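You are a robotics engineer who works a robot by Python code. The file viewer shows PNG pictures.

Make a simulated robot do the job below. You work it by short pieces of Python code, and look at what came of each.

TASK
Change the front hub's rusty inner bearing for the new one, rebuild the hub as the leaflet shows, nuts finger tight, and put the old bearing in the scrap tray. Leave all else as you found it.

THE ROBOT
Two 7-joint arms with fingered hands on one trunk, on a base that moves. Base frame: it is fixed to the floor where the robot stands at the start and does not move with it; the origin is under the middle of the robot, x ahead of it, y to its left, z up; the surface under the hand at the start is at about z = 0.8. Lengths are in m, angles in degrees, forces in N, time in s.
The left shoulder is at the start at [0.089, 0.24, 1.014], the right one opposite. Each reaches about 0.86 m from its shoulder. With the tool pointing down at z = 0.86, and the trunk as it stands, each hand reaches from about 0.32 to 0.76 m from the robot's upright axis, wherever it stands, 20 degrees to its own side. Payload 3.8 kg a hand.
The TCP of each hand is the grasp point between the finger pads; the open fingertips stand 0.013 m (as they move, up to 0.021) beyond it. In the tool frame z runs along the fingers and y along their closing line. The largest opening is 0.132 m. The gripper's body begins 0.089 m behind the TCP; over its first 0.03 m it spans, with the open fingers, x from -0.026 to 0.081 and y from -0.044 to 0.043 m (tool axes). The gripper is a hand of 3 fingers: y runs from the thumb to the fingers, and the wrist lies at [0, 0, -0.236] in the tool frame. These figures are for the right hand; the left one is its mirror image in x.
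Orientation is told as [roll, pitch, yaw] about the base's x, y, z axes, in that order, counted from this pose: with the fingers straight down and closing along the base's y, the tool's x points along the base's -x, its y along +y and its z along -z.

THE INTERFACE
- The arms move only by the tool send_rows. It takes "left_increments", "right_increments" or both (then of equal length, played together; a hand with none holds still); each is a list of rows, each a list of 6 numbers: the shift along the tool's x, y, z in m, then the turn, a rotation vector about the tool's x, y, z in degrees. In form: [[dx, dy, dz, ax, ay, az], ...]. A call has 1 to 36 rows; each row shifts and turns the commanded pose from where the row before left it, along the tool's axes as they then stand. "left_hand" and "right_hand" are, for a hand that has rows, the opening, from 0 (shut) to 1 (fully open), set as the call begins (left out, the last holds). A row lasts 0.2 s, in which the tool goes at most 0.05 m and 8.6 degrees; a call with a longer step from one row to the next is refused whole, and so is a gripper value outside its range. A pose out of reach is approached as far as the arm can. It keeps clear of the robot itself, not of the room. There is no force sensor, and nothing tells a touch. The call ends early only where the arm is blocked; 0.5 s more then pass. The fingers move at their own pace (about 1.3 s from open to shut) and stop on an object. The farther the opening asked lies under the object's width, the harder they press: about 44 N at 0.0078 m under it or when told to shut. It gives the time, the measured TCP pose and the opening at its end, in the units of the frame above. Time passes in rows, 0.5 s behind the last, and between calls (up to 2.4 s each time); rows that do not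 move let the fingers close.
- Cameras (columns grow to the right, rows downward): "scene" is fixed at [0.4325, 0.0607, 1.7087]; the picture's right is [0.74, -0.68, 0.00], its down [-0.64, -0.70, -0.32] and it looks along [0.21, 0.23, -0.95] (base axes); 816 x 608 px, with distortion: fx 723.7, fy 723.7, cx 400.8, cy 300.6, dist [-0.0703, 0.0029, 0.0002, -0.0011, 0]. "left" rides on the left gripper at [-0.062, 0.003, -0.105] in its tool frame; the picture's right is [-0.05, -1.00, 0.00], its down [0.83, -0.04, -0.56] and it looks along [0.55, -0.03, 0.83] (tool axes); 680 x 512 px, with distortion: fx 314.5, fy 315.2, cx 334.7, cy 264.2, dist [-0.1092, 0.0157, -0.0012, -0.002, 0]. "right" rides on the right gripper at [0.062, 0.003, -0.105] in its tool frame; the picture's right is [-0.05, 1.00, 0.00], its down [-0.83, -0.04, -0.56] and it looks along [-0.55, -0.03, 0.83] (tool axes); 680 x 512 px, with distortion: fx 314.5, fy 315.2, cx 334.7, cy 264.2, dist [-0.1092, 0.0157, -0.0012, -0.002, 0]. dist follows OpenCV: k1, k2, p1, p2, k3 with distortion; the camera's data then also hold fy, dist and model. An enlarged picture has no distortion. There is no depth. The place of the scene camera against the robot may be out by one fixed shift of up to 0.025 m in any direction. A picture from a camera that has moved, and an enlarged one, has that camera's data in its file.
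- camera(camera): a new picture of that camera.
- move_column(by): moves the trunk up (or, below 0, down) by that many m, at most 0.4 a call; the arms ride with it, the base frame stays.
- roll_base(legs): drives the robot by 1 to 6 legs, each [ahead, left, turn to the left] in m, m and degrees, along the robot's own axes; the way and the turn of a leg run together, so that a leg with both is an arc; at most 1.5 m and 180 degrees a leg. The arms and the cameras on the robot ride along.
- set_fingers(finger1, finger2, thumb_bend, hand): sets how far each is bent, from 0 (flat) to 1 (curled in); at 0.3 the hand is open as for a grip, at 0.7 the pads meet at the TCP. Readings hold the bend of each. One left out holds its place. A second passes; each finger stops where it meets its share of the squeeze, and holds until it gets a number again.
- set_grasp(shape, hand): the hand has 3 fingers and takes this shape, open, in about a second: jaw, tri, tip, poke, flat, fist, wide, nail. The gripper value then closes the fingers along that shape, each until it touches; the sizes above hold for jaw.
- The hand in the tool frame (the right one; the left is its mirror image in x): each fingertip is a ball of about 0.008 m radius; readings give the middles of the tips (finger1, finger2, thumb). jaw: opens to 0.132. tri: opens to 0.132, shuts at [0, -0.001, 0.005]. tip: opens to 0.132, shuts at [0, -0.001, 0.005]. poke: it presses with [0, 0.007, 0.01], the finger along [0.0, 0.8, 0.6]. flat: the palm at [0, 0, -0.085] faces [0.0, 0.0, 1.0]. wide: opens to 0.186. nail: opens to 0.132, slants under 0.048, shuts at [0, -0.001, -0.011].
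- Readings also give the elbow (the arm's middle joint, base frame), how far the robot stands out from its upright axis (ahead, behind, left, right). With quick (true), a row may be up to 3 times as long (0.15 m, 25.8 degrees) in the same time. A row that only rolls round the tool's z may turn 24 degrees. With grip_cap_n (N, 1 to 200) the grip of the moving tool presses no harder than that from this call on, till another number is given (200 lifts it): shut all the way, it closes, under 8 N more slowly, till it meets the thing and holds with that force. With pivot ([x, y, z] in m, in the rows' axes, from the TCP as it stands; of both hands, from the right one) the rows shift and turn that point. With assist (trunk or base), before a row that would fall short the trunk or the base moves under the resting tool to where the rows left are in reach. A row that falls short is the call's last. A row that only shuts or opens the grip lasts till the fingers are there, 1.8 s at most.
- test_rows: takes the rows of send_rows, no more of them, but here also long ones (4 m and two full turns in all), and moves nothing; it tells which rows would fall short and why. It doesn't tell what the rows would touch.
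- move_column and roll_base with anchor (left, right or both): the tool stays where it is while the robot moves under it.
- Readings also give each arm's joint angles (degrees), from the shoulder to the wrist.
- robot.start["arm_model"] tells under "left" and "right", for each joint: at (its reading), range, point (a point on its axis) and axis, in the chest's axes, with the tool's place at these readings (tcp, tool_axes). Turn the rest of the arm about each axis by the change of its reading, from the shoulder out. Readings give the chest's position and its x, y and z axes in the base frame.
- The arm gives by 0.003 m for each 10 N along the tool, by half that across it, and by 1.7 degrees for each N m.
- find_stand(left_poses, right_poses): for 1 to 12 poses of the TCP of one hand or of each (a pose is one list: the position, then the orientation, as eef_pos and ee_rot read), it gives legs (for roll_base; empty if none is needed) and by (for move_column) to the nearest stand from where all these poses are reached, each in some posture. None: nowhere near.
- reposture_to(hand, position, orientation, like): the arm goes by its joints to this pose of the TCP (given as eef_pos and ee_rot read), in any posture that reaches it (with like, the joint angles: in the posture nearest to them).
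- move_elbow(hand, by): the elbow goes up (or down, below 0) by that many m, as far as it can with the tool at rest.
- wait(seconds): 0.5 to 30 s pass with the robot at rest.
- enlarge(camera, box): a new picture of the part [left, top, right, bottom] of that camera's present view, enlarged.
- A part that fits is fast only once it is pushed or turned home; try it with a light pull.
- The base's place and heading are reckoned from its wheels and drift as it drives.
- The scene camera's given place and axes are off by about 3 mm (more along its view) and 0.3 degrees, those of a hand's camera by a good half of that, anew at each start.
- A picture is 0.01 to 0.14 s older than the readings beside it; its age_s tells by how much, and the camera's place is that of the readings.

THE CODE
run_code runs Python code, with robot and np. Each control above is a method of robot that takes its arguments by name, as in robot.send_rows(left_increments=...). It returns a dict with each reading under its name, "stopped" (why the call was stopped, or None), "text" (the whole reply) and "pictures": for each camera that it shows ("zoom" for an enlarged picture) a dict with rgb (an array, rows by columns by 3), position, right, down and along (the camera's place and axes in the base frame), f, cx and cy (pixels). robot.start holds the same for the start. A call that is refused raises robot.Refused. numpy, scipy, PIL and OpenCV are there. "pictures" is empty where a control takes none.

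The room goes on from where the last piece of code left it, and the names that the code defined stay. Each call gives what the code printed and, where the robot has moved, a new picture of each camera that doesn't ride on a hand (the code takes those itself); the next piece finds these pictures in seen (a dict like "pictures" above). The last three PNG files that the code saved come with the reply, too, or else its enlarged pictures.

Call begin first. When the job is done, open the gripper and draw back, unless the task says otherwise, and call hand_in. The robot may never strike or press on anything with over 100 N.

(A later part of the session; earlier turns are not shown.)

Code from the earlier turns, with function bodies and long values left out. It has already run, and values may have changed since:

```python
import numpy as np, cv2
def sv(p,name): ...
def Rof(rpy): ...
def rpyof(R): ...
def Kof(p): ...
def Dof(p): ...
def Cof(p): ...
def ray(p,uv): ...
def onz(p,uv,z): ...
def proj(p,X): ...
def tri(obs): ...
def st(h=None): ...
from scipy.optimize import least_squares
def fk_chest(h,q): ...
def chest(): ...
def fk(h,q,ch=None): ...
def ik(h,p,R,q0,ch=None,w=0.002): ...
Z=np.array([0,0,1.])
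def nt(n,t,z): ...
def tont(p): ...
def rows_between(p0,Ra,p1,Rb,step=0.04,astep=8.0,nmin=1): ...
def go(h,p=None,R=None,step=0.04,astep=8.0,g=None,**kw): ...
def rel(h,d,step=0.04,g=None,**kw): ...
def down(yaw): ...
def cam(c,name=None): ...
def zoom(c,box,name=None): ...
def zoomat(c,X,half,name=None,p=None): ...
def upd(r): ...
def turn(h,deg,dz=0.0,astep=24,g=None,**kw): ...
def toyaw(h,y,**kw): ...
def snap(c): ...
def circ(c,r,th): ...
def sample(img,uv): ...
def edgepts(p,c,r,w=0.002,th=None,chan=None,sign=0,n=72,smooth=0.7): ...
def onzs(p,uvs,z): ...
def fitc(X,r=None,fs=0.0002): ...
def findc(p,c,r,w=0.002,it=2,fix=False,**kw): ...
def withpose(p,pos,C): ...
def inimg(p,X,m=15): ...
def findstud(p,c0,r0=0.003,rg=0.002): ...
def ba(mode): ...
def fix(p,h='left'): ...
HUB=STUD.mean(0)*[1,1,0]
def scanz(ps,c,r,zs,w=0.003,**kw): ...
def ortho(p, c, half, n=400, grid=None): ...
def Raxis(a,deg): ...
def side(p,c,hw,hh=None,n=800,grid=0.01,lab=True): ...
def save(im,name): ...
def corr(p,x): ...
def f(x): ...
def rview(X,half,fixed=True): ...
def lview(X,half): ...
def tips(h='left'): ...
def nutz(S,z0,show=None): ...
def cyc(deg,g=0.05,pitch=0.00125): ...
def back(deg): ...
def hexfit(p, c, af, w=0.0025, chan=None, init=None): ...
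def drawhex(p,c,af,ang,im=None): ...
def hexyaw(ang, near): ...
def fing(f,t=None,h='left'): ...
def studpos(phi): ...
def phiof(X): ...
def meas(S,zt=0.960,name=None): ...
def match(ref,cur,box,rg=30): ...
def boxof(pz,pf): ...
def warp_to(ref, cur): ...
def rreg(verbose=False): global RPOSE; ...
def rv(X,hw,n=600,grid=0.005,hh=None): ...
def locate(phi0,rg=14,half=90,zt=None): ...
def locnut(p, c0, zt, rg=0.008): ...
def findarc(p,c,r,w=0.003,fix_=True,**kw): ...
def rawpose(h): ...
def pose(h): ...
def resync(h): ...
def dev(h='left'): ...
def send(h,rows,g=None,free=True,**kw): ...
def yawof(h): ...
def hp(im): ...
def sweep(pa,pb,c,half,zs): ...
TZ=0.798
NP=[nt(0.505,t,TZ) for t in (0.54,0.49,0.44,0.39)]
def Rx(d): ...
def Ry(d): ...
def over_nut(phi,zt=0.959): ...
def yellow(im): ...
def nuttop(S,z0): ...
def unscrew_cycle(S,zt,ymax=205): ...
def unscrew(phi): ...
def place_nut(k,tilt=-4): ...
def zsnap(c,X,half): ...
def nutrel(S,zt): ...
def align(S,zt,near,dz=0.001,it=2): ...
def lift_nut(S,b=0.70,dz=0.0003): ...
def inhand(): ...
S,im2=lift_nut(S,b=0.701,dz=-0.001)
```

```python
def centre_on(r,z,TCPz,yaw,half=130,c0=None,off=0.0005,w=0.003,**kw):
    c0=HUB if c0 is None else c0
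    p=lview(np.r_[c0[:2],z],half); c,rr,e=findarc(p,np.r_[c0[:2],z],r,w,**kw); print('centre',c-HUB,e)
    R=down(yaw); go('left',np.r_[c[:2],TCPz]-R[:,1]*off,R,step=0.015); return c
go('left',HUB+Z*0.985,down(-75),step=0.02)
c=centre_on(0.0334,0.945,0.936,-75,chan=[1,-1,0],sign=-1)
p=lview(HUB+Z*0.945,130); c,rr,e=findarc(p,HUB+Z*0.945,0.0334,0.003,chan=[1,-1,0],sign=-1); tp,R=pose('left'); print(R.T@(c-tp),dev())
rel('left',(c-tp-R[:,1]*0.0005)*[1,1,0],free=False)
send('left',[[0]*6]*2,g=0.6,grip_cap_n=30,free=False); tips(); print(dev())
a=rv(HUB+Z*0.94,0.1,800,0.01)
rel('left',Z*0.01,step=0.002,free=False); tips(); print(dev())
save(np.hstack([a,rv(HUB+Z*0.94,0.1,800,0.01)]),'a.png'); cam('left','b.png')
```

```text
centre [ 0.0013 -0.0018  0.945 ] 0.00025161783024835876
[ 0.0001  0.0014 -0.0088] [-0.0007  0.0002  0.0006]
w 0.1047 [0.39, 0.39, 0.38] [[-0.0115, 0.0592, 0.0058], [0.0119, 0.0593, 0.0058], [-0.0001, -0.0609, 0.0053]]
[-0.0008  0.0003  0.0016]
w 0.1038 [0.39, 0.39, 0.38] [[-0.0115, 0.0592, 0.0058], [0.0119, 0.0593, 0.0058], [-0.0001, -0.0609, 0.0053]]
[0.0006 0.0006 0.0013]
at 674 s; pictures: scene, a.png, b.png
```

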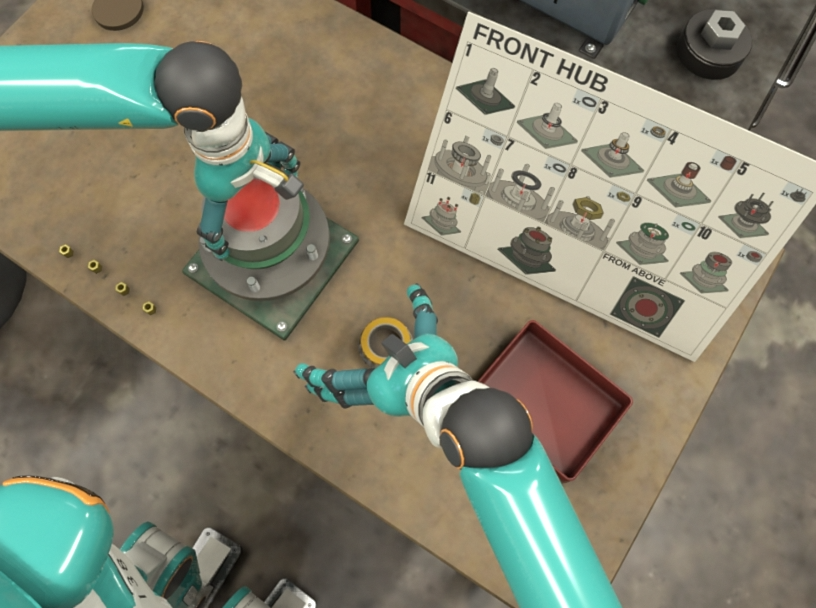

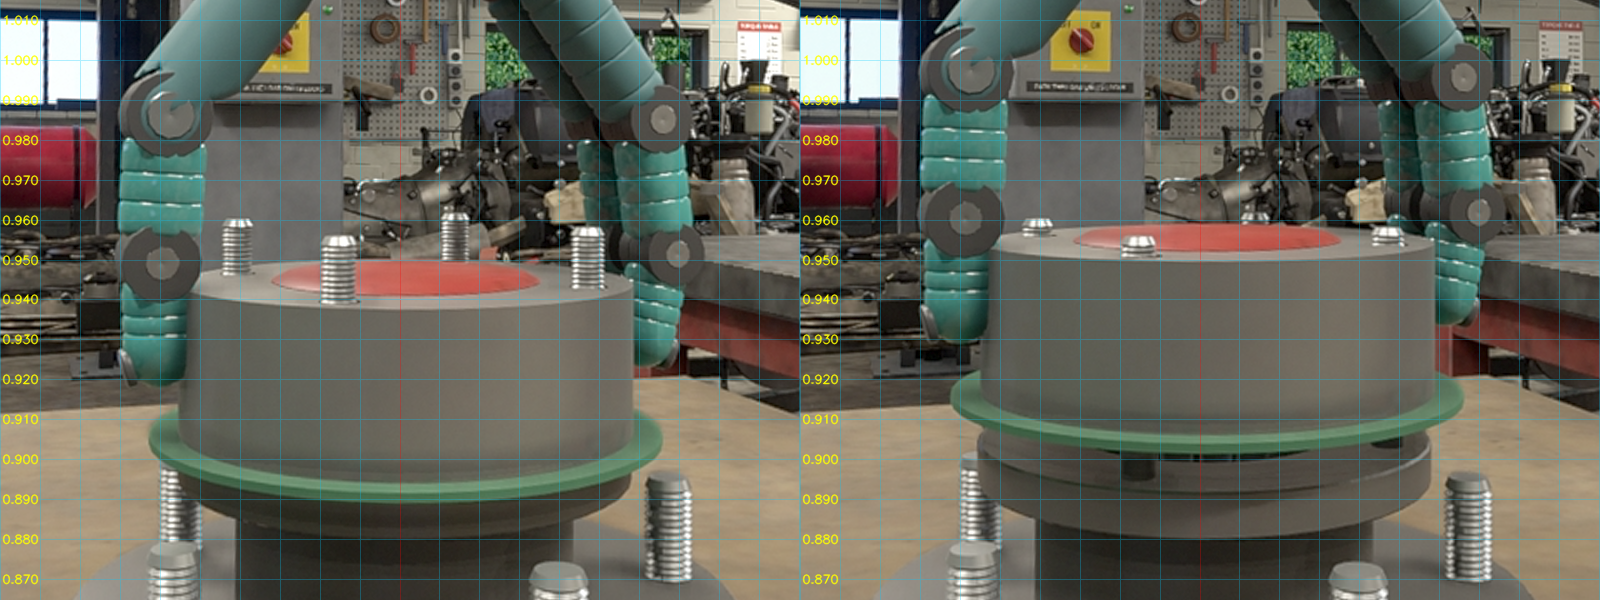

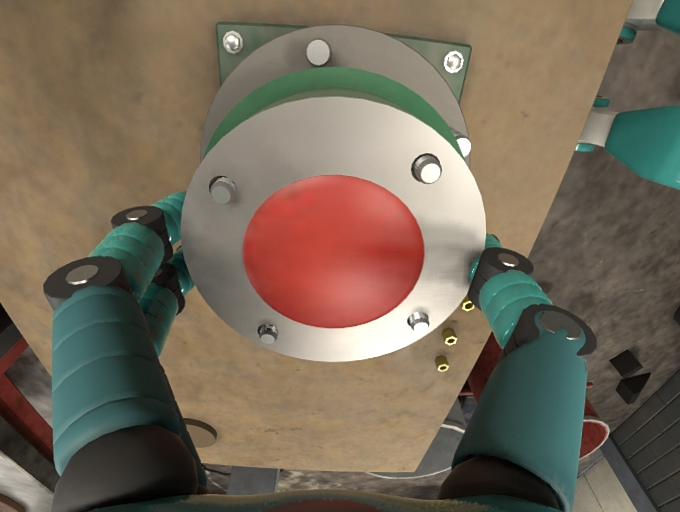

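```python
rel('left',Z*0.025,step=0.003,free=False); print(dev()); a=rv(HUB+Z*0.94,0.1,800,0.01)
upd(robot.wait(seconds=10)); tips()
save(np.hstack([a,rv(HUB+Z*0.93,0.07,800,0.01)]),'a.png')
```

```text
[0.0009 0.0005 0.0014]
w 0.1029 [0.4, 0.4, 0.39] [[-0.0122, 0.0583, 0.0055], [0.0133, 0.0588, 0.0058], [0.0001, -0.0634, 0.004]]
at 686 s; pictures: scene, a.png
```

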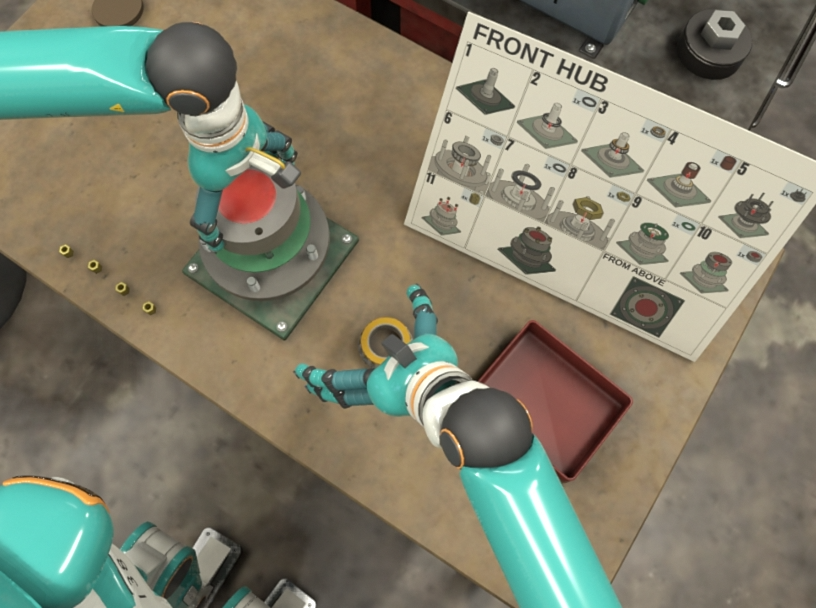

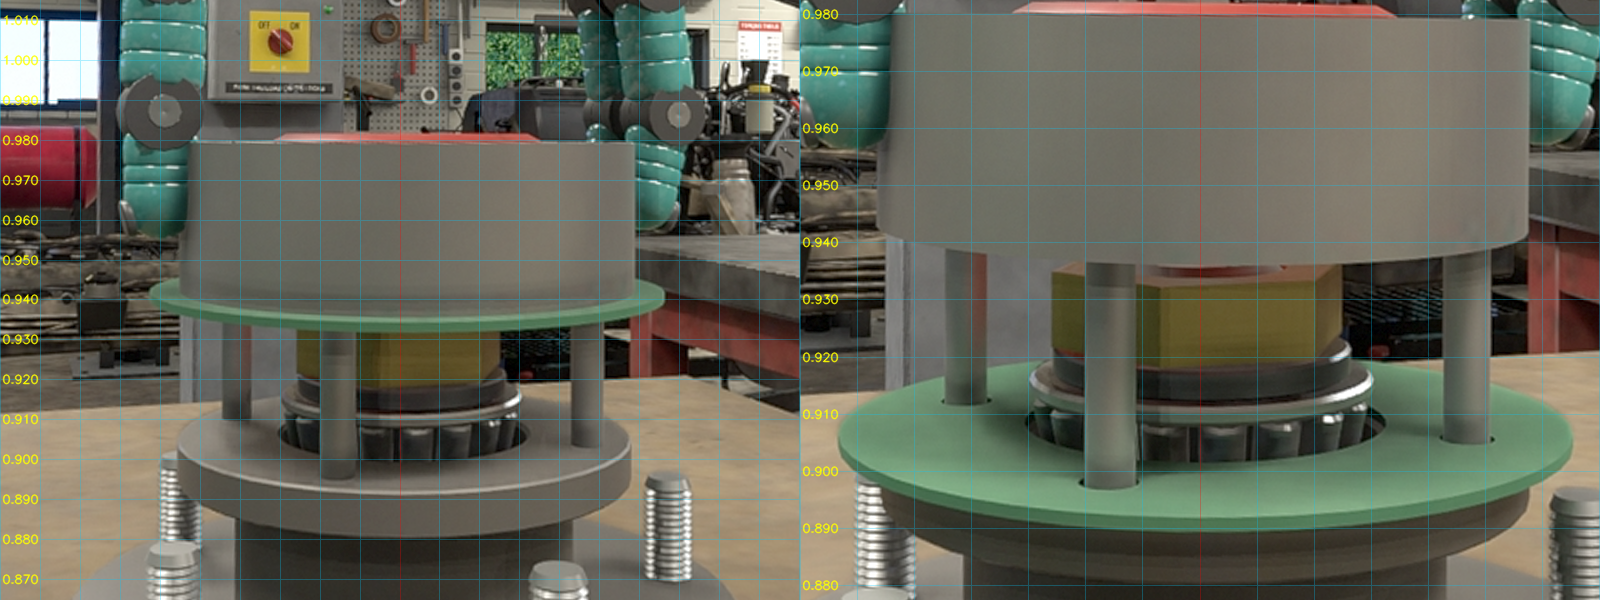

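```python
rel('left',Z*0.025,step=0.003,free=False); rel('left',Z*0.02,step=0.01); print(dev())
CAPP=nt(0.63,0.71,TZ)
p0,R=pose('left'); print(p0)
go('left',np.r_[CAPP[:2],p0[2]],down(-75),step=0.02); go('left',CAPP+Z*0.04,down(-75),step=0.02); st('left'); print(dev())
for z in (0.032,0.029,0.027):
    go('left',CAPP+Z*z,step=0.002,free=False); print(z,dev())
cam('left','a.png')
```

```text
[-0.0004  0.0007  0.0004]
[0.5574 0.4556 1.0164]
!! left hand out of reach, approached as far as the arm can: row 21 (row 21: joint 7 at its end (1 is at the shoulder); short by 0.016 m and 0.0 degrees)
!! left hand out of reach, approached as far as the arm can: row 5 (row 5: joint 7 at its end (1 is at the shoulder); short by 0.018 m and 1.0 degrees)
left [0.4294 0.8385 0.9442] [0.0, 0.1, -74.5] w 0.1029 q [68.3, 79.8, -56.7, 71.0, -87.9, 88.3, -172.4] t 695.5
[0. 0. 0.]
!! left hand out of reach, approached as far as the arm can: row 21 (row 21: joint 7 at its end (1 is at the shoulder); short by 0.003 m and 1.0 degrees)
0.032 [0. 0. 0.]
0.029 [-0.0023 -0.0004  0.0005]
0.027 [-0.0017 -0.0002  0.0027]
at 710 s; pictures: scene, a.png
```

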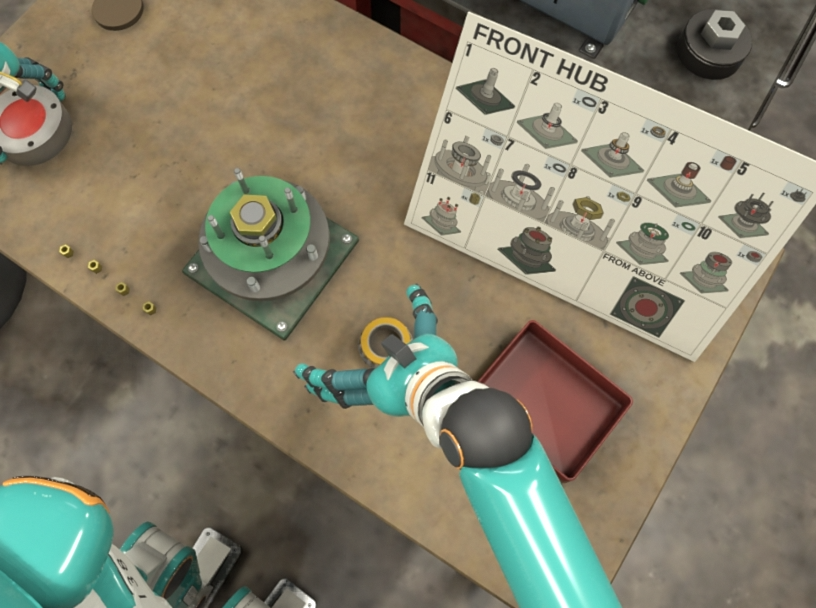

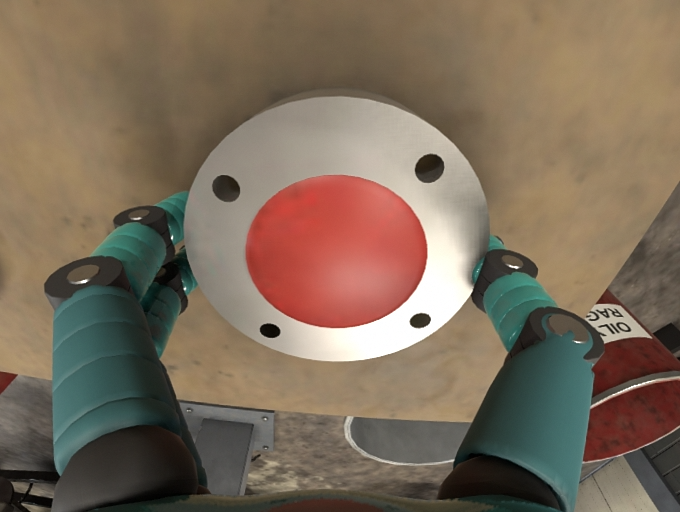

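```python
st('left'); CAPP=pose('left')[0]*[1,1,0]+Z*TZ
send('left',[[0]*6]*2,g=1,free=False); st('left')
rel('left',Z*0.06,step=0.01); toyaw('left',-15); resync('left')
go('left',np.r_[CAPP[:2],1.03],down(-15)); go('left',HUB+Z*1.0,down(-15),step=0.03); upd(robot.wait(seconds=0.5)); st('left'); print(dev())
V=[]
for y in (-75,15,105,195):
    toyaw('left',y); upd(robot.wait(seconds=0.5)); V.append(lview(HUB+Z*0.92,110))
save(np.vstack([np.hstack([V[0]['rgb'],V[1]['rgb']]),np.hstack([V[2]['rgb'],V[3]['rgb']])]),'a.png')
save(rv(HUB+Z*0.925,0.05,1000,0.005),'b.png')
```

```text
left [0.426  0.8472 0.8277] [0.6, 0.4, -71.7] w 0.1014 q [61.5, 73.6, -64.1, 64.8, -88.5, 73.6, -172.4] t 710.4
left [0.4265 0.8468 0.8261] [0.4, 0.4, -71.7] w 0.1311 q [61.5, 73.4, -64.2, 64.5, -88.5, 73.8, -172.6] t 711.8
left [0.5536 0.456  0.9997] [0.4, 0.2, -15.3] w 0.1312 q [92.6, 43.4, -65.4, 82.1, -89.9, 96.8, -62.1] t 719.4
[-0.0019 -0.0007 -0.0002]
at 726 s; pictures: scene, a.png, b.png
```

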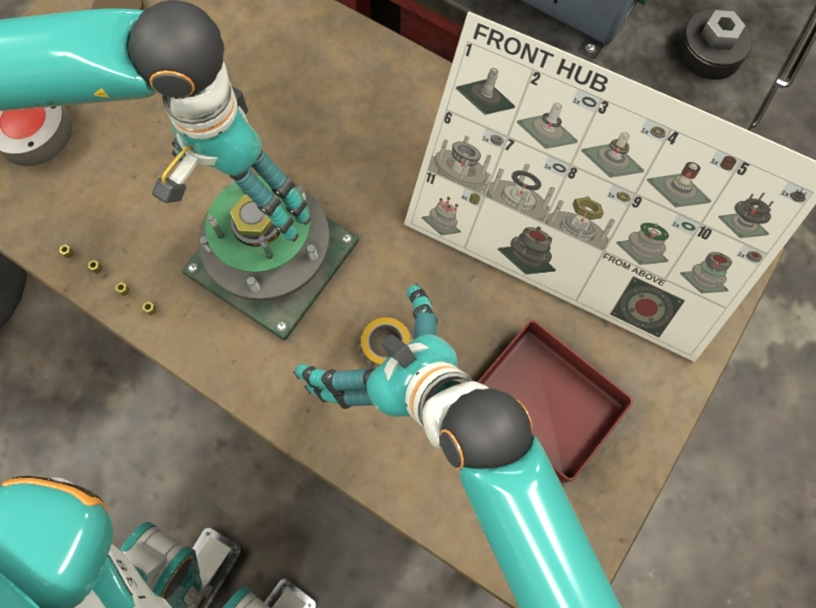

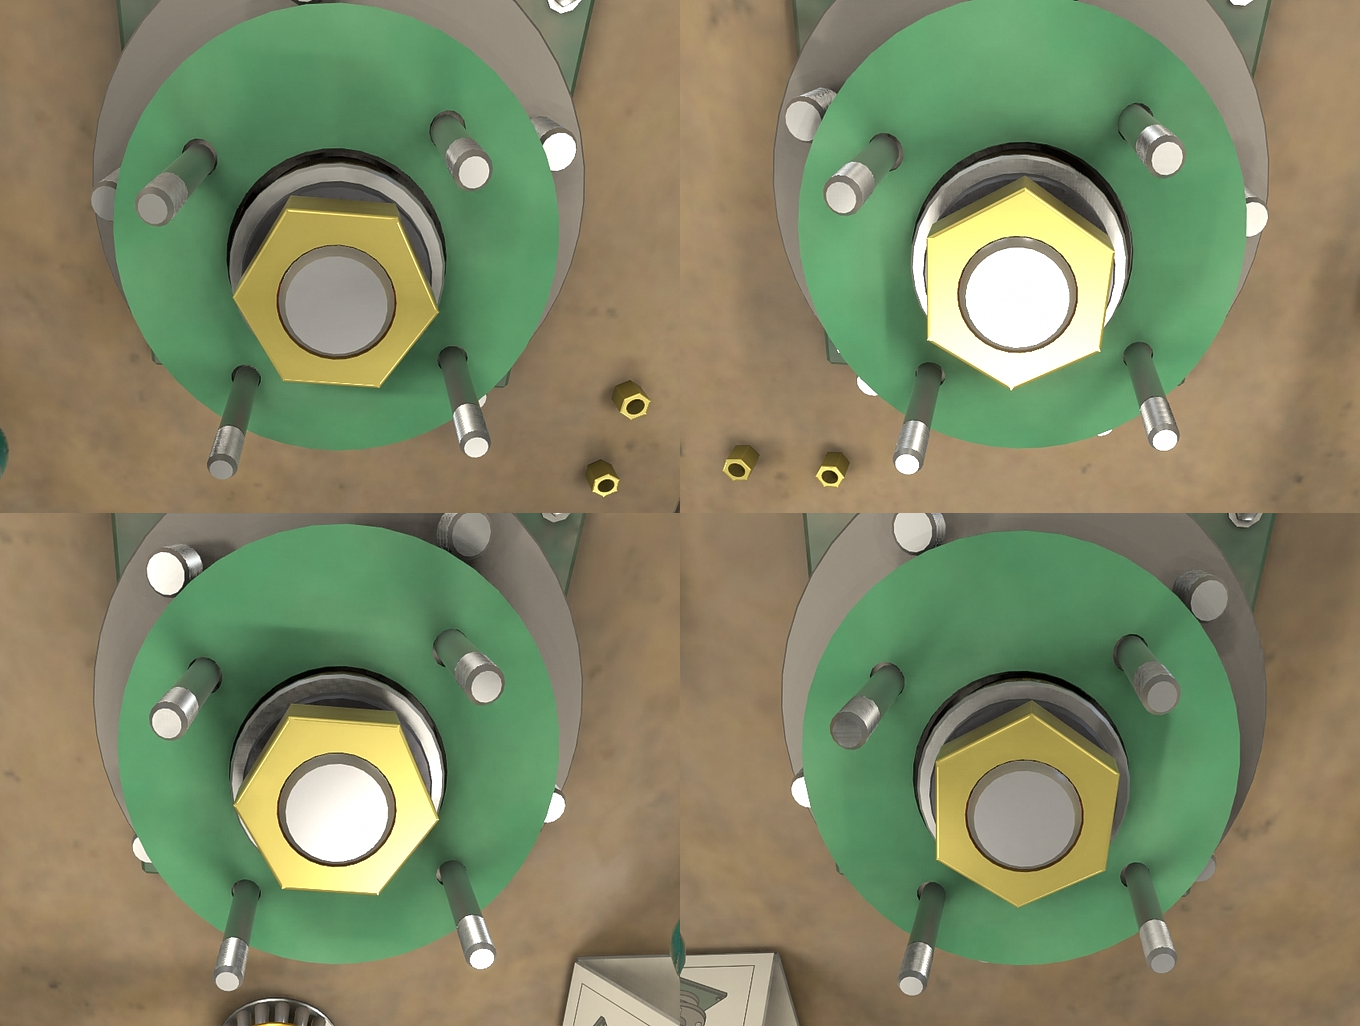

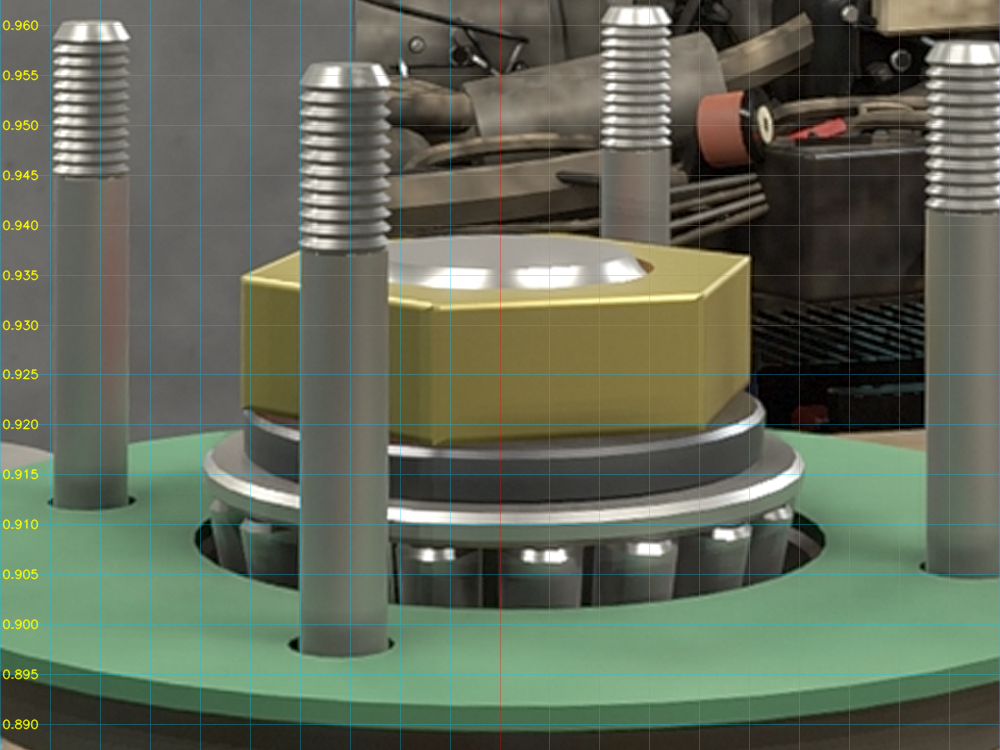

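```python
def multi(ps,c,r,w=0.003,z=None,**kw):
    Xs=[]
    for p in ps:
        th=np.linspace(0,2*np.pi,180,endpoint=False); th=np.array([t for t in th if inimg(p,circ(c,r,np.array([t]))[0],8)])
        uv,g=edgepts(p,c,r,w,th=th,**kw); Xs.append(onzs(p,uv,c[2]))
    return fitc(np.vstack(Xs))
for p in V: print(findarc(p,HUB+Z*0.909,0.063,0.003,False,chan=[-1,1,0],sign=-1))
print([ (hexfit(p,HUB+Z*0.9355,0.046,w=0.002)) for p in V])
GK=dict(chan=[-1,1,0],sign=-1)
toyaw('left',-45); go('left',HUB+Z*0.95,down(-45),step=0.02)
def servo(r,z,off=0.0005,half=140,c0=None,w=0.003,tol=0.0004,n=3,**kw):
    c=HUB if c0 is None else c0
    for k in range(n):
        p=lview(np.r_[c[:2],z],half); c,rr,e=findarc(p,np.r_[c[:2],z],r,w,**kw); tp,R=pose('left'); d=(c-tp-R[:,1]*off)*[1,1,0]
        print('servo',d.round(4),round(e,5))
        if np.linalg.norm(d)<tol: break
        rel('left',d,free=False)
    return c,p
c,p=servo(0.063,0.909,half=170,**GK)
rel('left',Z*(0.925-pose('left')[0][2]),step=0.008); c,p=servo(0.063,0.909,half=190,**GK); sv(p,'b.png')
save(rv(HUB+Z*0.93,0.1,1000,0.01),'a.png'); tips()
```

```text
(array([0.5591, 0.4568, 0.909 ]), np.float64(0.06320940832443545), np.float64(4.288993042381173e-05))
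(array([0.5588, 0.4565, 0.909 ]), np.float64(0.06318649271091606), np.float64(6.376786949251895e-05))
(array([0.5585, 0.4557, 0.909 ]), np.float64(0.06321168296216416), np.float64(4.2854052576153656e-05))
(array([0.5586, 0.4564, 0.909 ]), np.float64(0.06323819075337353), np.float64(3.699045434314707e-05))
[(array([0.5583, 0.4579, 0.9355]), np.float64(43.6875), np.float64(10.050609439897002)), (array([0.5578, 0.4578, 0.9355]), np.float64(43.875), np.float64(10.300076871588885)), (array([0.5576, 0.4568, 0.9355]), np.float64(44.4375), np.float64(10.158277662022277)), (array([0.5576, 0.4574, 0.9355]), np.float64(43.87499999999999), np.float64(9.610650950205374))]
servo [ 0.0014 -0.0013 -0.    ] 0.00018
servo [ 0.0007  0.0005 -0.    ] 0.00038
servo [ 0.0005  0.0001 -0.    ] 0.0004
servo [-0.0009  0.0004 -0.    ] 0.00015
servo [-0.0001 -0.0002 -0.    ] 0.00026
w 0.1312 [0.3, 0.3, 0.31] [[-0.0115, 0.0741, 0.0059], [0.0115, 0.0736, 0.0058], [0.0001, -0.0749, 0.0051]]
at 733 s; pictures: scene, b.png, a.png
```

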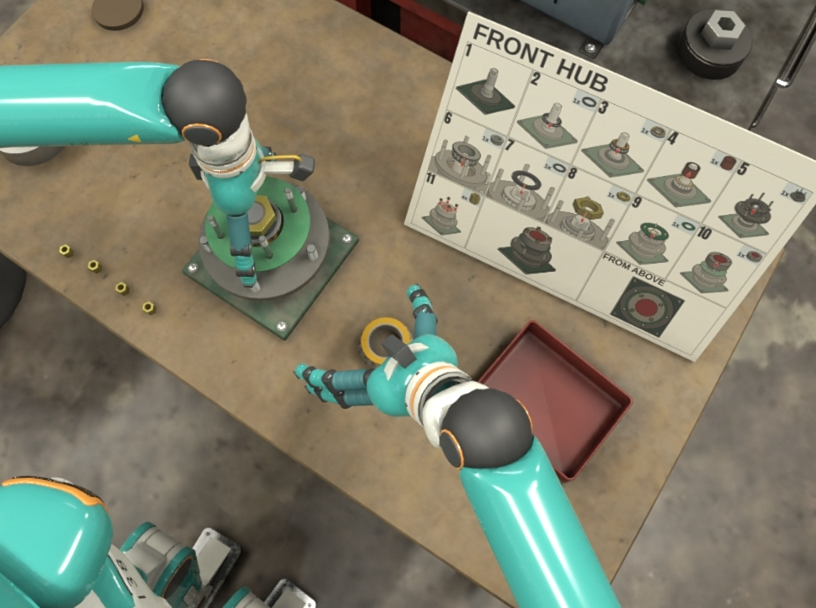

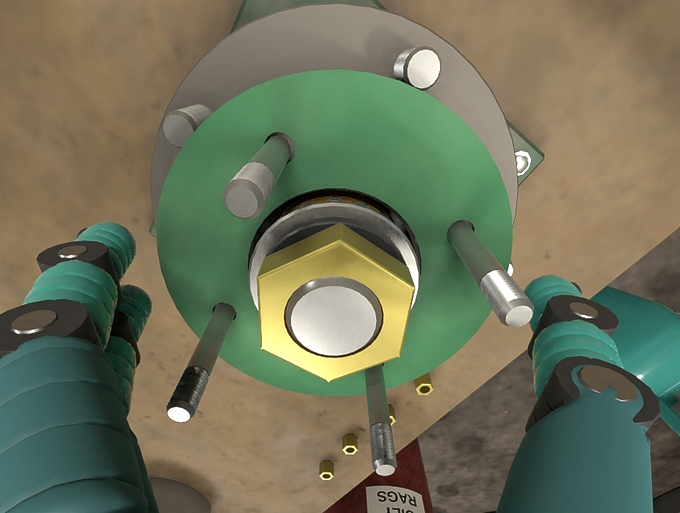

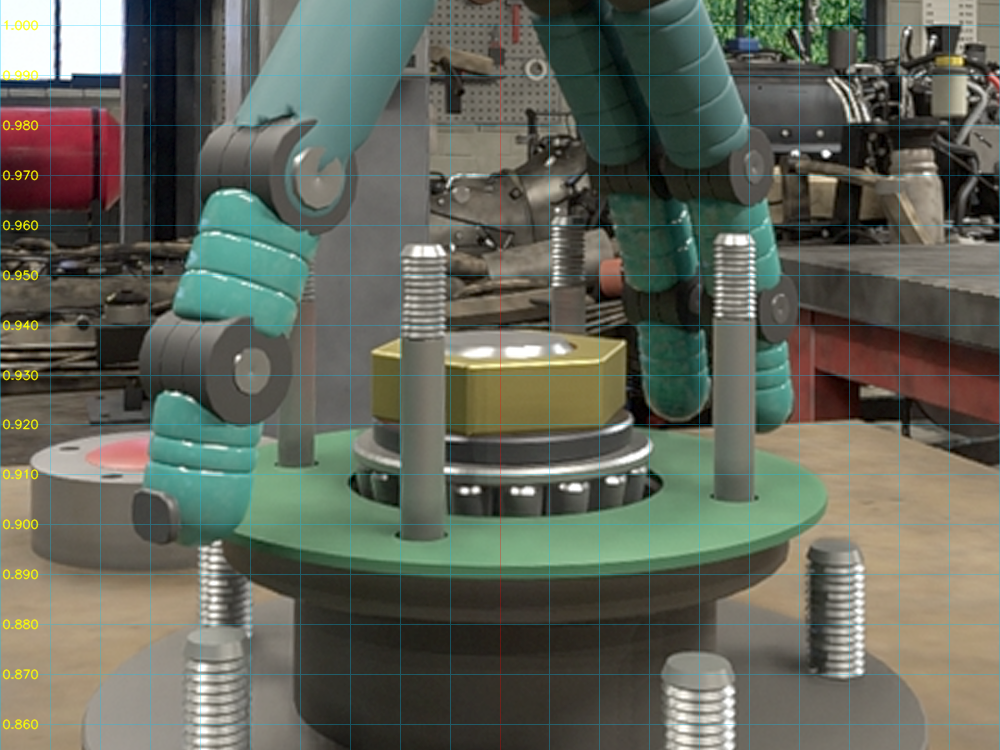

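```python
rel('left',Z*(0.9105-pose('left')[0][2]),step=0.004); print(dev())
send('left',[[0]*6]*3,g=0.7,grip_cap_n=8,free=False); tips(); a=rv(HUB+Z*0.93,0.1,800,0.01)
rel('left',Z*0.015,step=0.002,free=False); tips(); print(dev()); b=rv(HUB+Z*0.93,0.1,800,0.01)
save(np.hstack([a,b]),'a.png'); cam('left','b.png')
```

```text
[-0.0004 -0.0002  0.0001]
w 0.12 [0.34, 0.34, 0.34] [[-0.0119, 0.0679, 0.0061], [0.0117, 0.0674, 0.0051], [0.0003, -0.0685, 0.0037]]
w 0.12 [0.34, 0.34, 0.34] [[-0.0119, 0.0679, 0.0061], [0.0118, 0.0686, 0.0044], [-0.0005, -0.0678, 0.004]]
[-0.0002  0.0003 -0.0016]
at 737 s; pictures: scene, a.png, b.png
```

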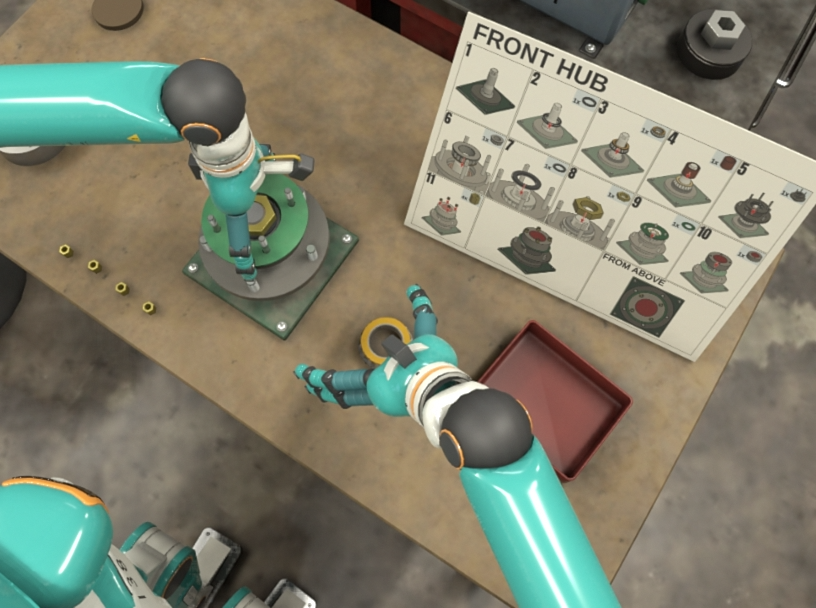

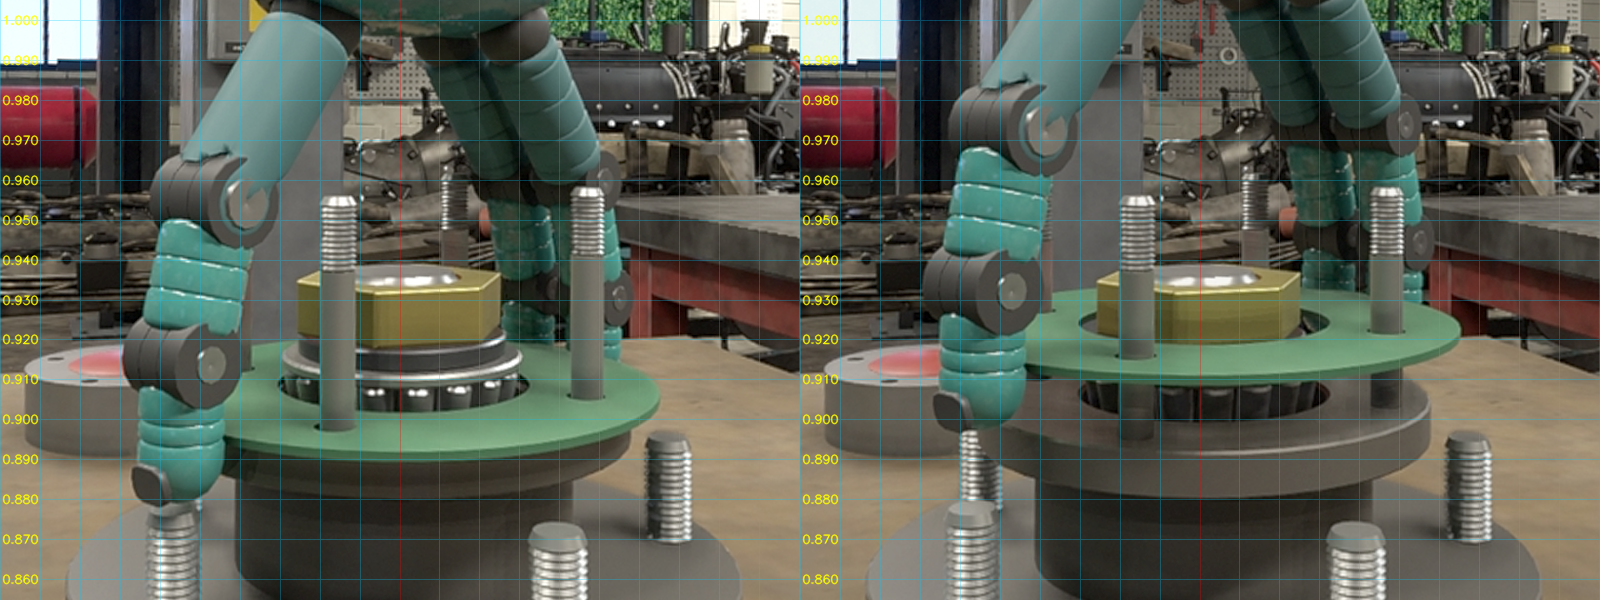

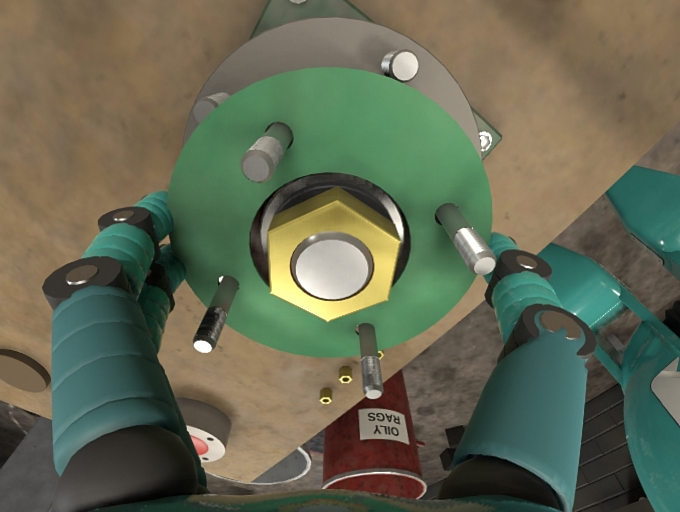

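```python
rel('left',Z*0.042,step=0.003,free=False); tips(); a=rv(HUB+Z*0.95,0.1,800,0.01); rel('left',Z*0.03,step=0.01)
CAPP=np.array([0.4265,0.8468,TZ]); z=pose('left')[0][2]
go('left',np.r_[CAPP[:2],z],down(-15),step=0.02,astep=4); go('left',CAPP+Z*0.06,down(-15),step=0.015); st('left'); tips(); print(dev())
p=fix(snap('left')); p['tcp'],p['R']=pose('left'); p=fix(p); sv(p,'b.png'); save(a,'a.png')
tp,R=pose('left'); c,rr,e=findarc(p,tp-Z*0.0015,0.063,0.003,**GK); print(R.T@(c-tp),e)
```

```text
w 0.12 [0.34, 0.34, 0.34] [[-0.0119, 0.0679, 0.0061], [0.0118, 0.0686, 0.0044], [0.0002, -0.069, 0.0044]]
left [0.4267 0.8469 0.858 ] [0.0, -0.3, -15.0] w 0.12 q [63.8, 75.6, -63.8, 66.1, -86.9, 76.7, -115.8] t 748.4
w 0.12 [0.34, 0.34, 0.34] [[-0.0115, 0.0673, 0.0063], [0.0126, 0.0666, 0.0063], [0.0003, -0.07, 0.0046]]
[0.0002 0.0001 0.    ]
[ 0.0001 -0.0001  0.0015] 9.411808005155287e-05
at 748 s; pictures: scene, b.png, a.png
```

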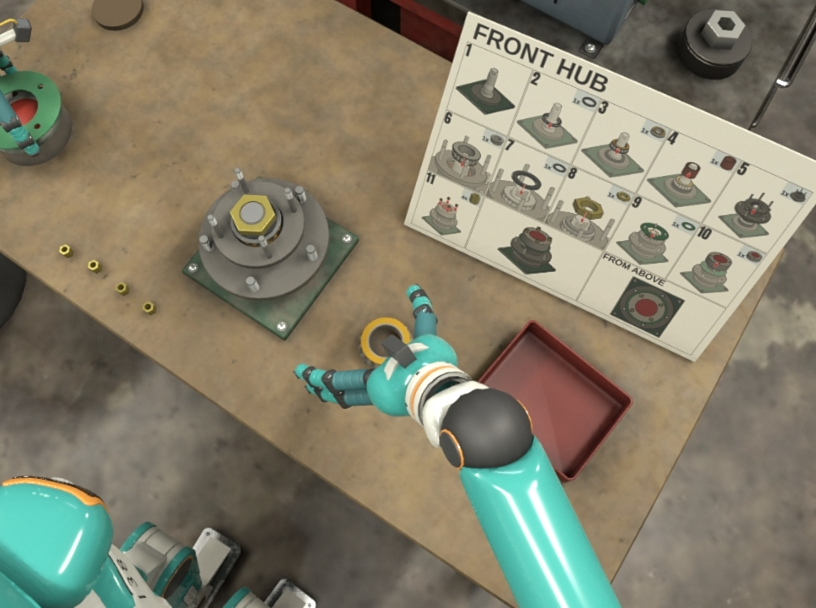

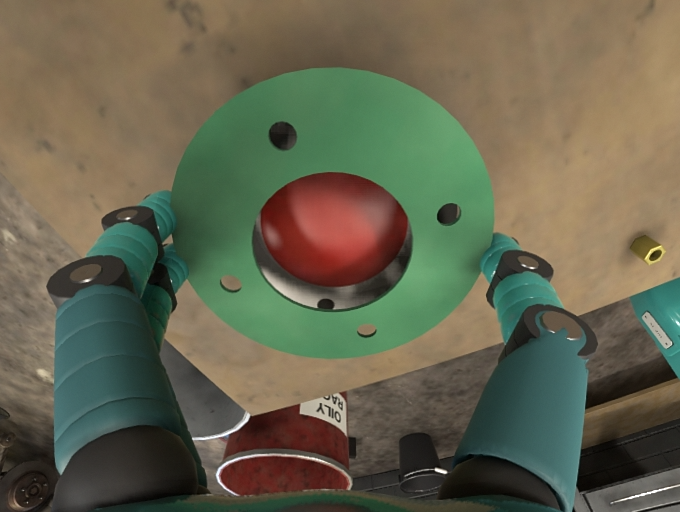

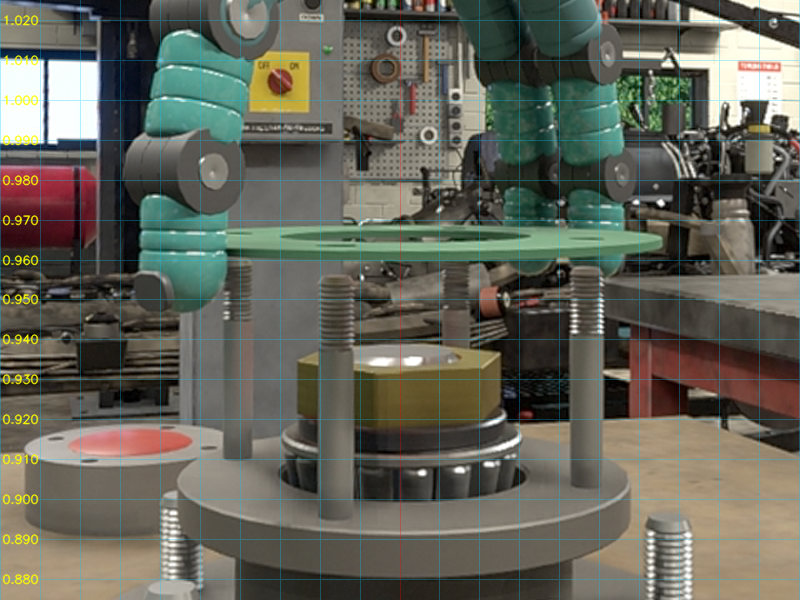

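```python
def full(c='left'):
    p=cam(c); p['tcp'],p['R']=pose(c); return fix(p,c)
p=lview(CAPP+Z*0.036,90); th=np.radians(np.arange(95,240,3.))
uv,g=edgepts(p,CAPP+Z*0.036,0.0334,0.004,th=th,chan=[1,-1,0],sign=-1); xy,rr,e=fitc(onzs(p,uv,TZ+0.036),0.0334); print(xy,e)
go('left',np.r_[xy,0.845],down(-15),step=0.005)
go('left',np.r_[xy,0.8385],down(-15),step=0.002,free=False); print(dev()); a=rv(CAPP+Z*0.036,0.09,800,0.01)
send('left',[[0]*6]*2,g=1,free=False); rel('left',Z*0.04,step=0.006); CAPP[:2]=xy
save(np.hstack([a,rv(CAPP+Z*0.036,0.09,800,0.01)]),'a.png'); cam('left','b.png')
```

```text
[0.4023 0.8532] 0.01202910925680184
[ 0.0002  0.0005 -0.0004]
at 754 s; pictures: scene, a.png, b.png
```

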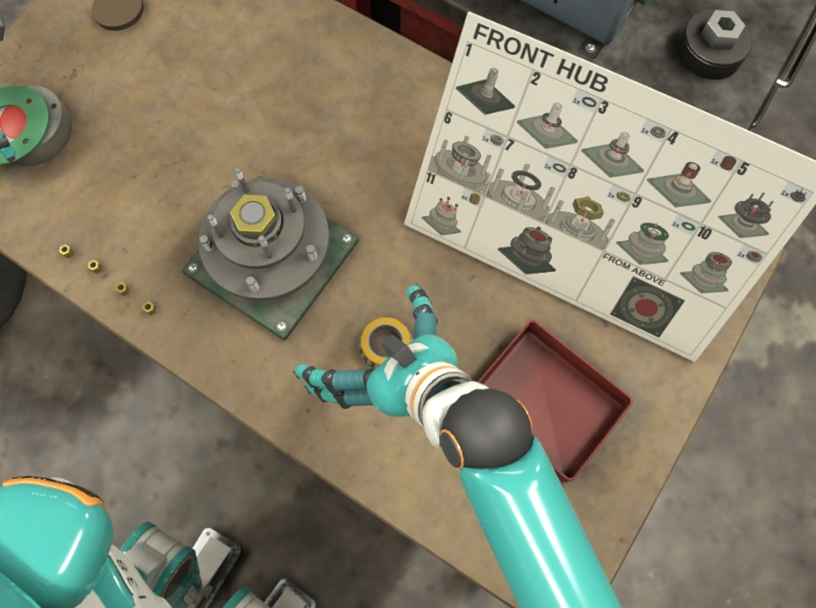

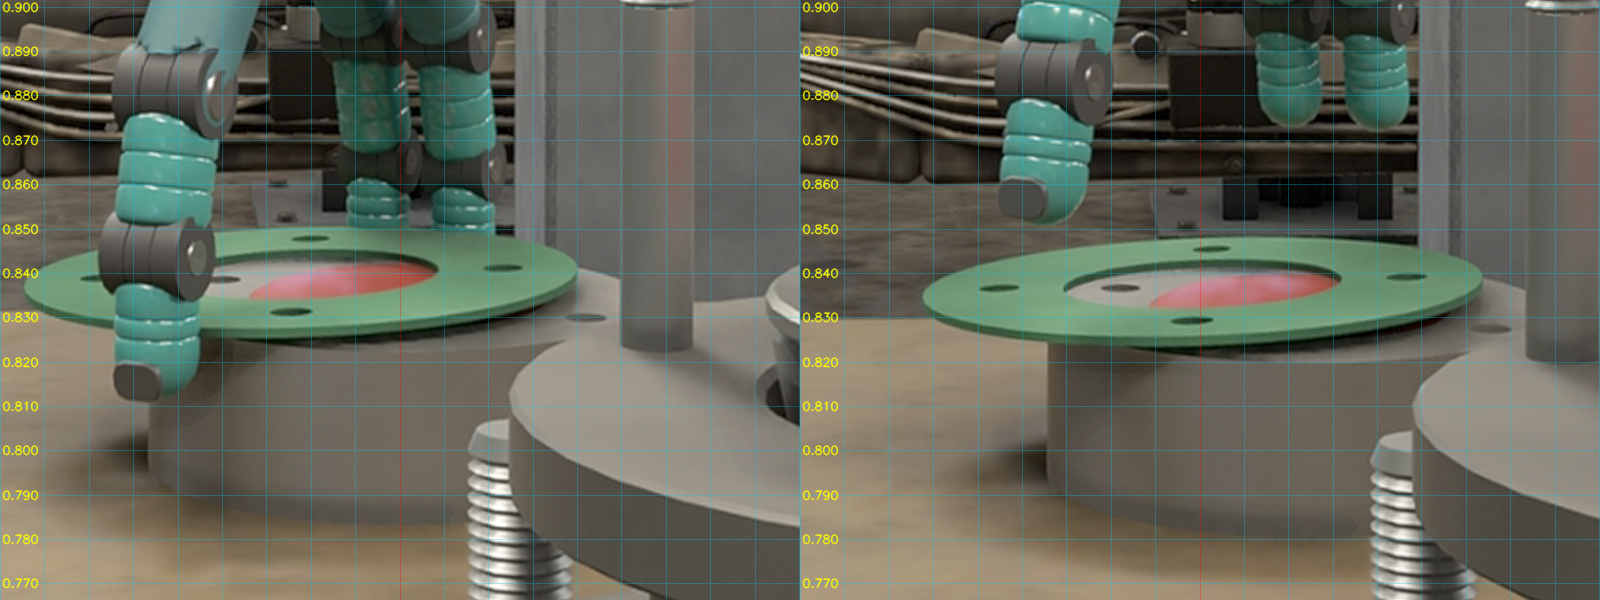

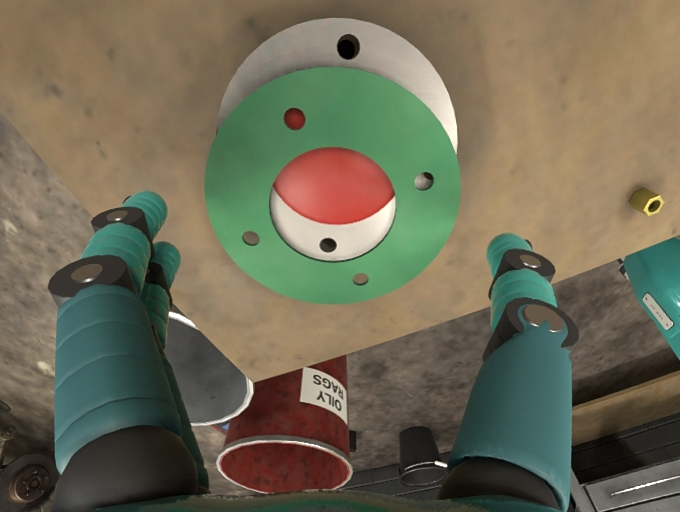

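```python
def fitc(X,r=None,fs=0.0002,c0=None):
    c0=X[:,:2].mean(0) if c0 is None else np.array(c0[:2],float); r0=np.linalg.norm(X[:,:2]-c0,axis=1).mean()
    if r is None:
        s=least_squares(lambda a:np.linalg.norm(X[:,:2]-a[:2],axis=1)-a[2],np.r_[c0,r0],loss='cauchy',f_scale=fs,x_scale=1e-3); return s.x[:2],s.x[2],np.median(abs(s.fun))
    s=least_squares(lambda a:np.linalg.norm(X[:,:2]-a[:2],axis=1)-r,c0,loss='soft_l1',f_scale=fs*2,x_scale=1e-3)
    s=least_squares(lambda a:np.linalg.norm(X[:,:2]-a[:2],axis=1)-r,s.x,loss='cauchy',f_scale=fs,x_scale=1e-3); return s.x[:2],r,np.median(abs(s.fun))
def findc(p,c,r,w=0.002,it=2,fix=False,**kw):
    c=np.array(c,float)
    for _ in range(it):
        uv,g=edgepts(p,c,r,w,**kw); xy,rr,e=fitc(onzs(p,uv,c[2]),r if fix else None,c0=c); c[:2]=xy; r=rr; w=max(w*0.6,0.0007)
    return c,r,e
def servo(r,z,off=0.0005,half=140,c0=None,w=0.003,tol=0.0004,n=3,maxd=0.006,**kw):
    c=HUB if c0 is None else c0
    for k in range(n):
        p=lview(np.r_[c[:2],z],half); c,rr,e=findarc(p,np.r_[c[:2],z],r,w,**kw); tp,R=pose('left'); d=(c-tp-R[:,1]*off)*[1,1,0]
        print('servo',d.round(4),round(e,5))
        if e>0.0008 or np.linalg.norm(d)>maxd: sv(p,'c.png'); raise Exception('bad fit')
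        if np.linalg.norm(d)<tol: break
        rel('left',d,free=False)
    return c,p
p=lview(np.array([0.415,0.85,0.834]),170)
capc,rr,e=findc(p,[0.4265,0.8468,0.834],0.056,0.004,it=3,fix=True,th=np.radians(np.arange(-70,40,2.))); print(capc,e)
assert e<0.0005 and np.linalg.norm(capc[:2]-[0.4265,0.8468])<0.005
G0=np.array([0.4023,0.8532,0.8375]); c,p=servo(0.063,0.8375,half=170,c0=G0,**GK)
rel('left',Z*(0.839-pose('left')[0][2]),step=0.005); send('left',[[0]*6]*3,g=0.7,grip_cap_n=8,free=False); tips()
rel('left',Z*0.01,step=0.002,free=False); tp,R=pose('left'); c,rr,e=findarc(full(),tp-Z*0.0015,0.063,0.003,**GK); print(R.T@(c-tp),e)
save(rv(capc,0.09,800,0.01),'a.png')
```

```text
[0.4256 0.8465 0.834 ] 9.038636898742874e-05
servo [-0.0002 -0.0001 -0.    ] 0.00035
w 0.1215 [0.34, 0.34, 0.33] [[-0.0121, 0.0677, 0.0064], [0.0125, 0.0678, 0.0063], [-0.0004, -0.0693, 0.0052]]
[0.0014 0.0003 0.0015] 0.000267082491965942
at 759 s; pictures: scene, a.png
```

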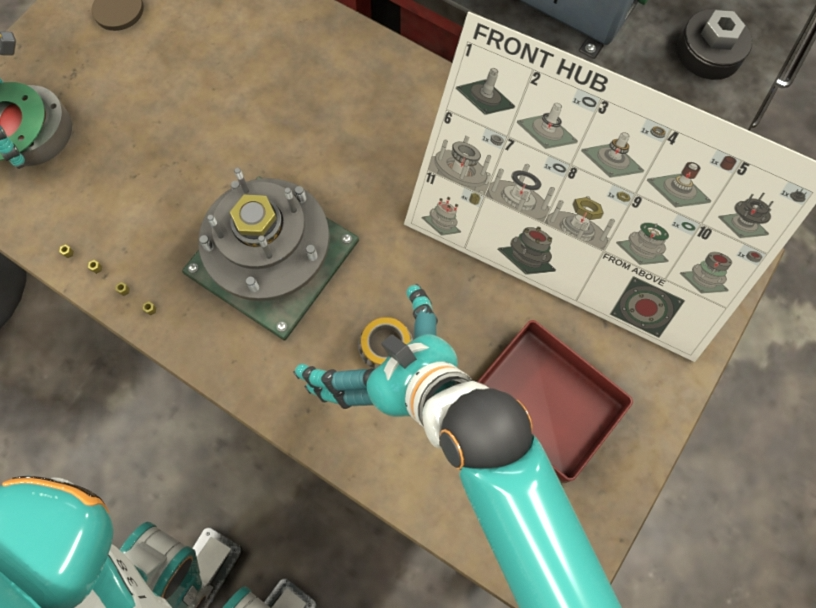

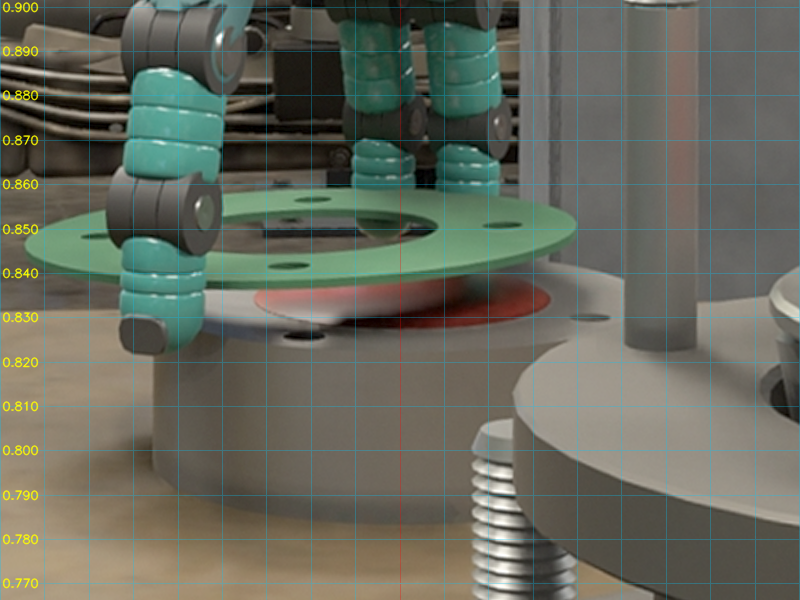

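```python
CAPP=np.r_[capc[:2],TZ]
go('left',np.r_[capc[:2],0.849],down(-15),step=0.006); go('left',np.r_[capc[:2],0.839],down(-15),step=0.002,free=False); print(dev())
send('left',[[0]*6]*2,g=1,free=False); rel('left',Z*0.04,step=0.006)
p=full(); print(findarc(p,CAPP+Z*0.0385,0.063,0.003,False,**GK)); sv(p,'b.png')
save(rv(capc,0.09,800,0.01),'a.png')
go('left',np.r_[CAPP[:2],1.02],down(-15)); go('left',HUB+Z*1.01,down(-15),step=0.03)
```

```text
[ 0.0004 -0.0003  0.0016]
(array([0.4241, 0.8478, 0.8365]), np.float64(0.06362958635825326), np.float64(0.0001789179010712738))
at 769 s; pictures: scene, b.png, a.png
```

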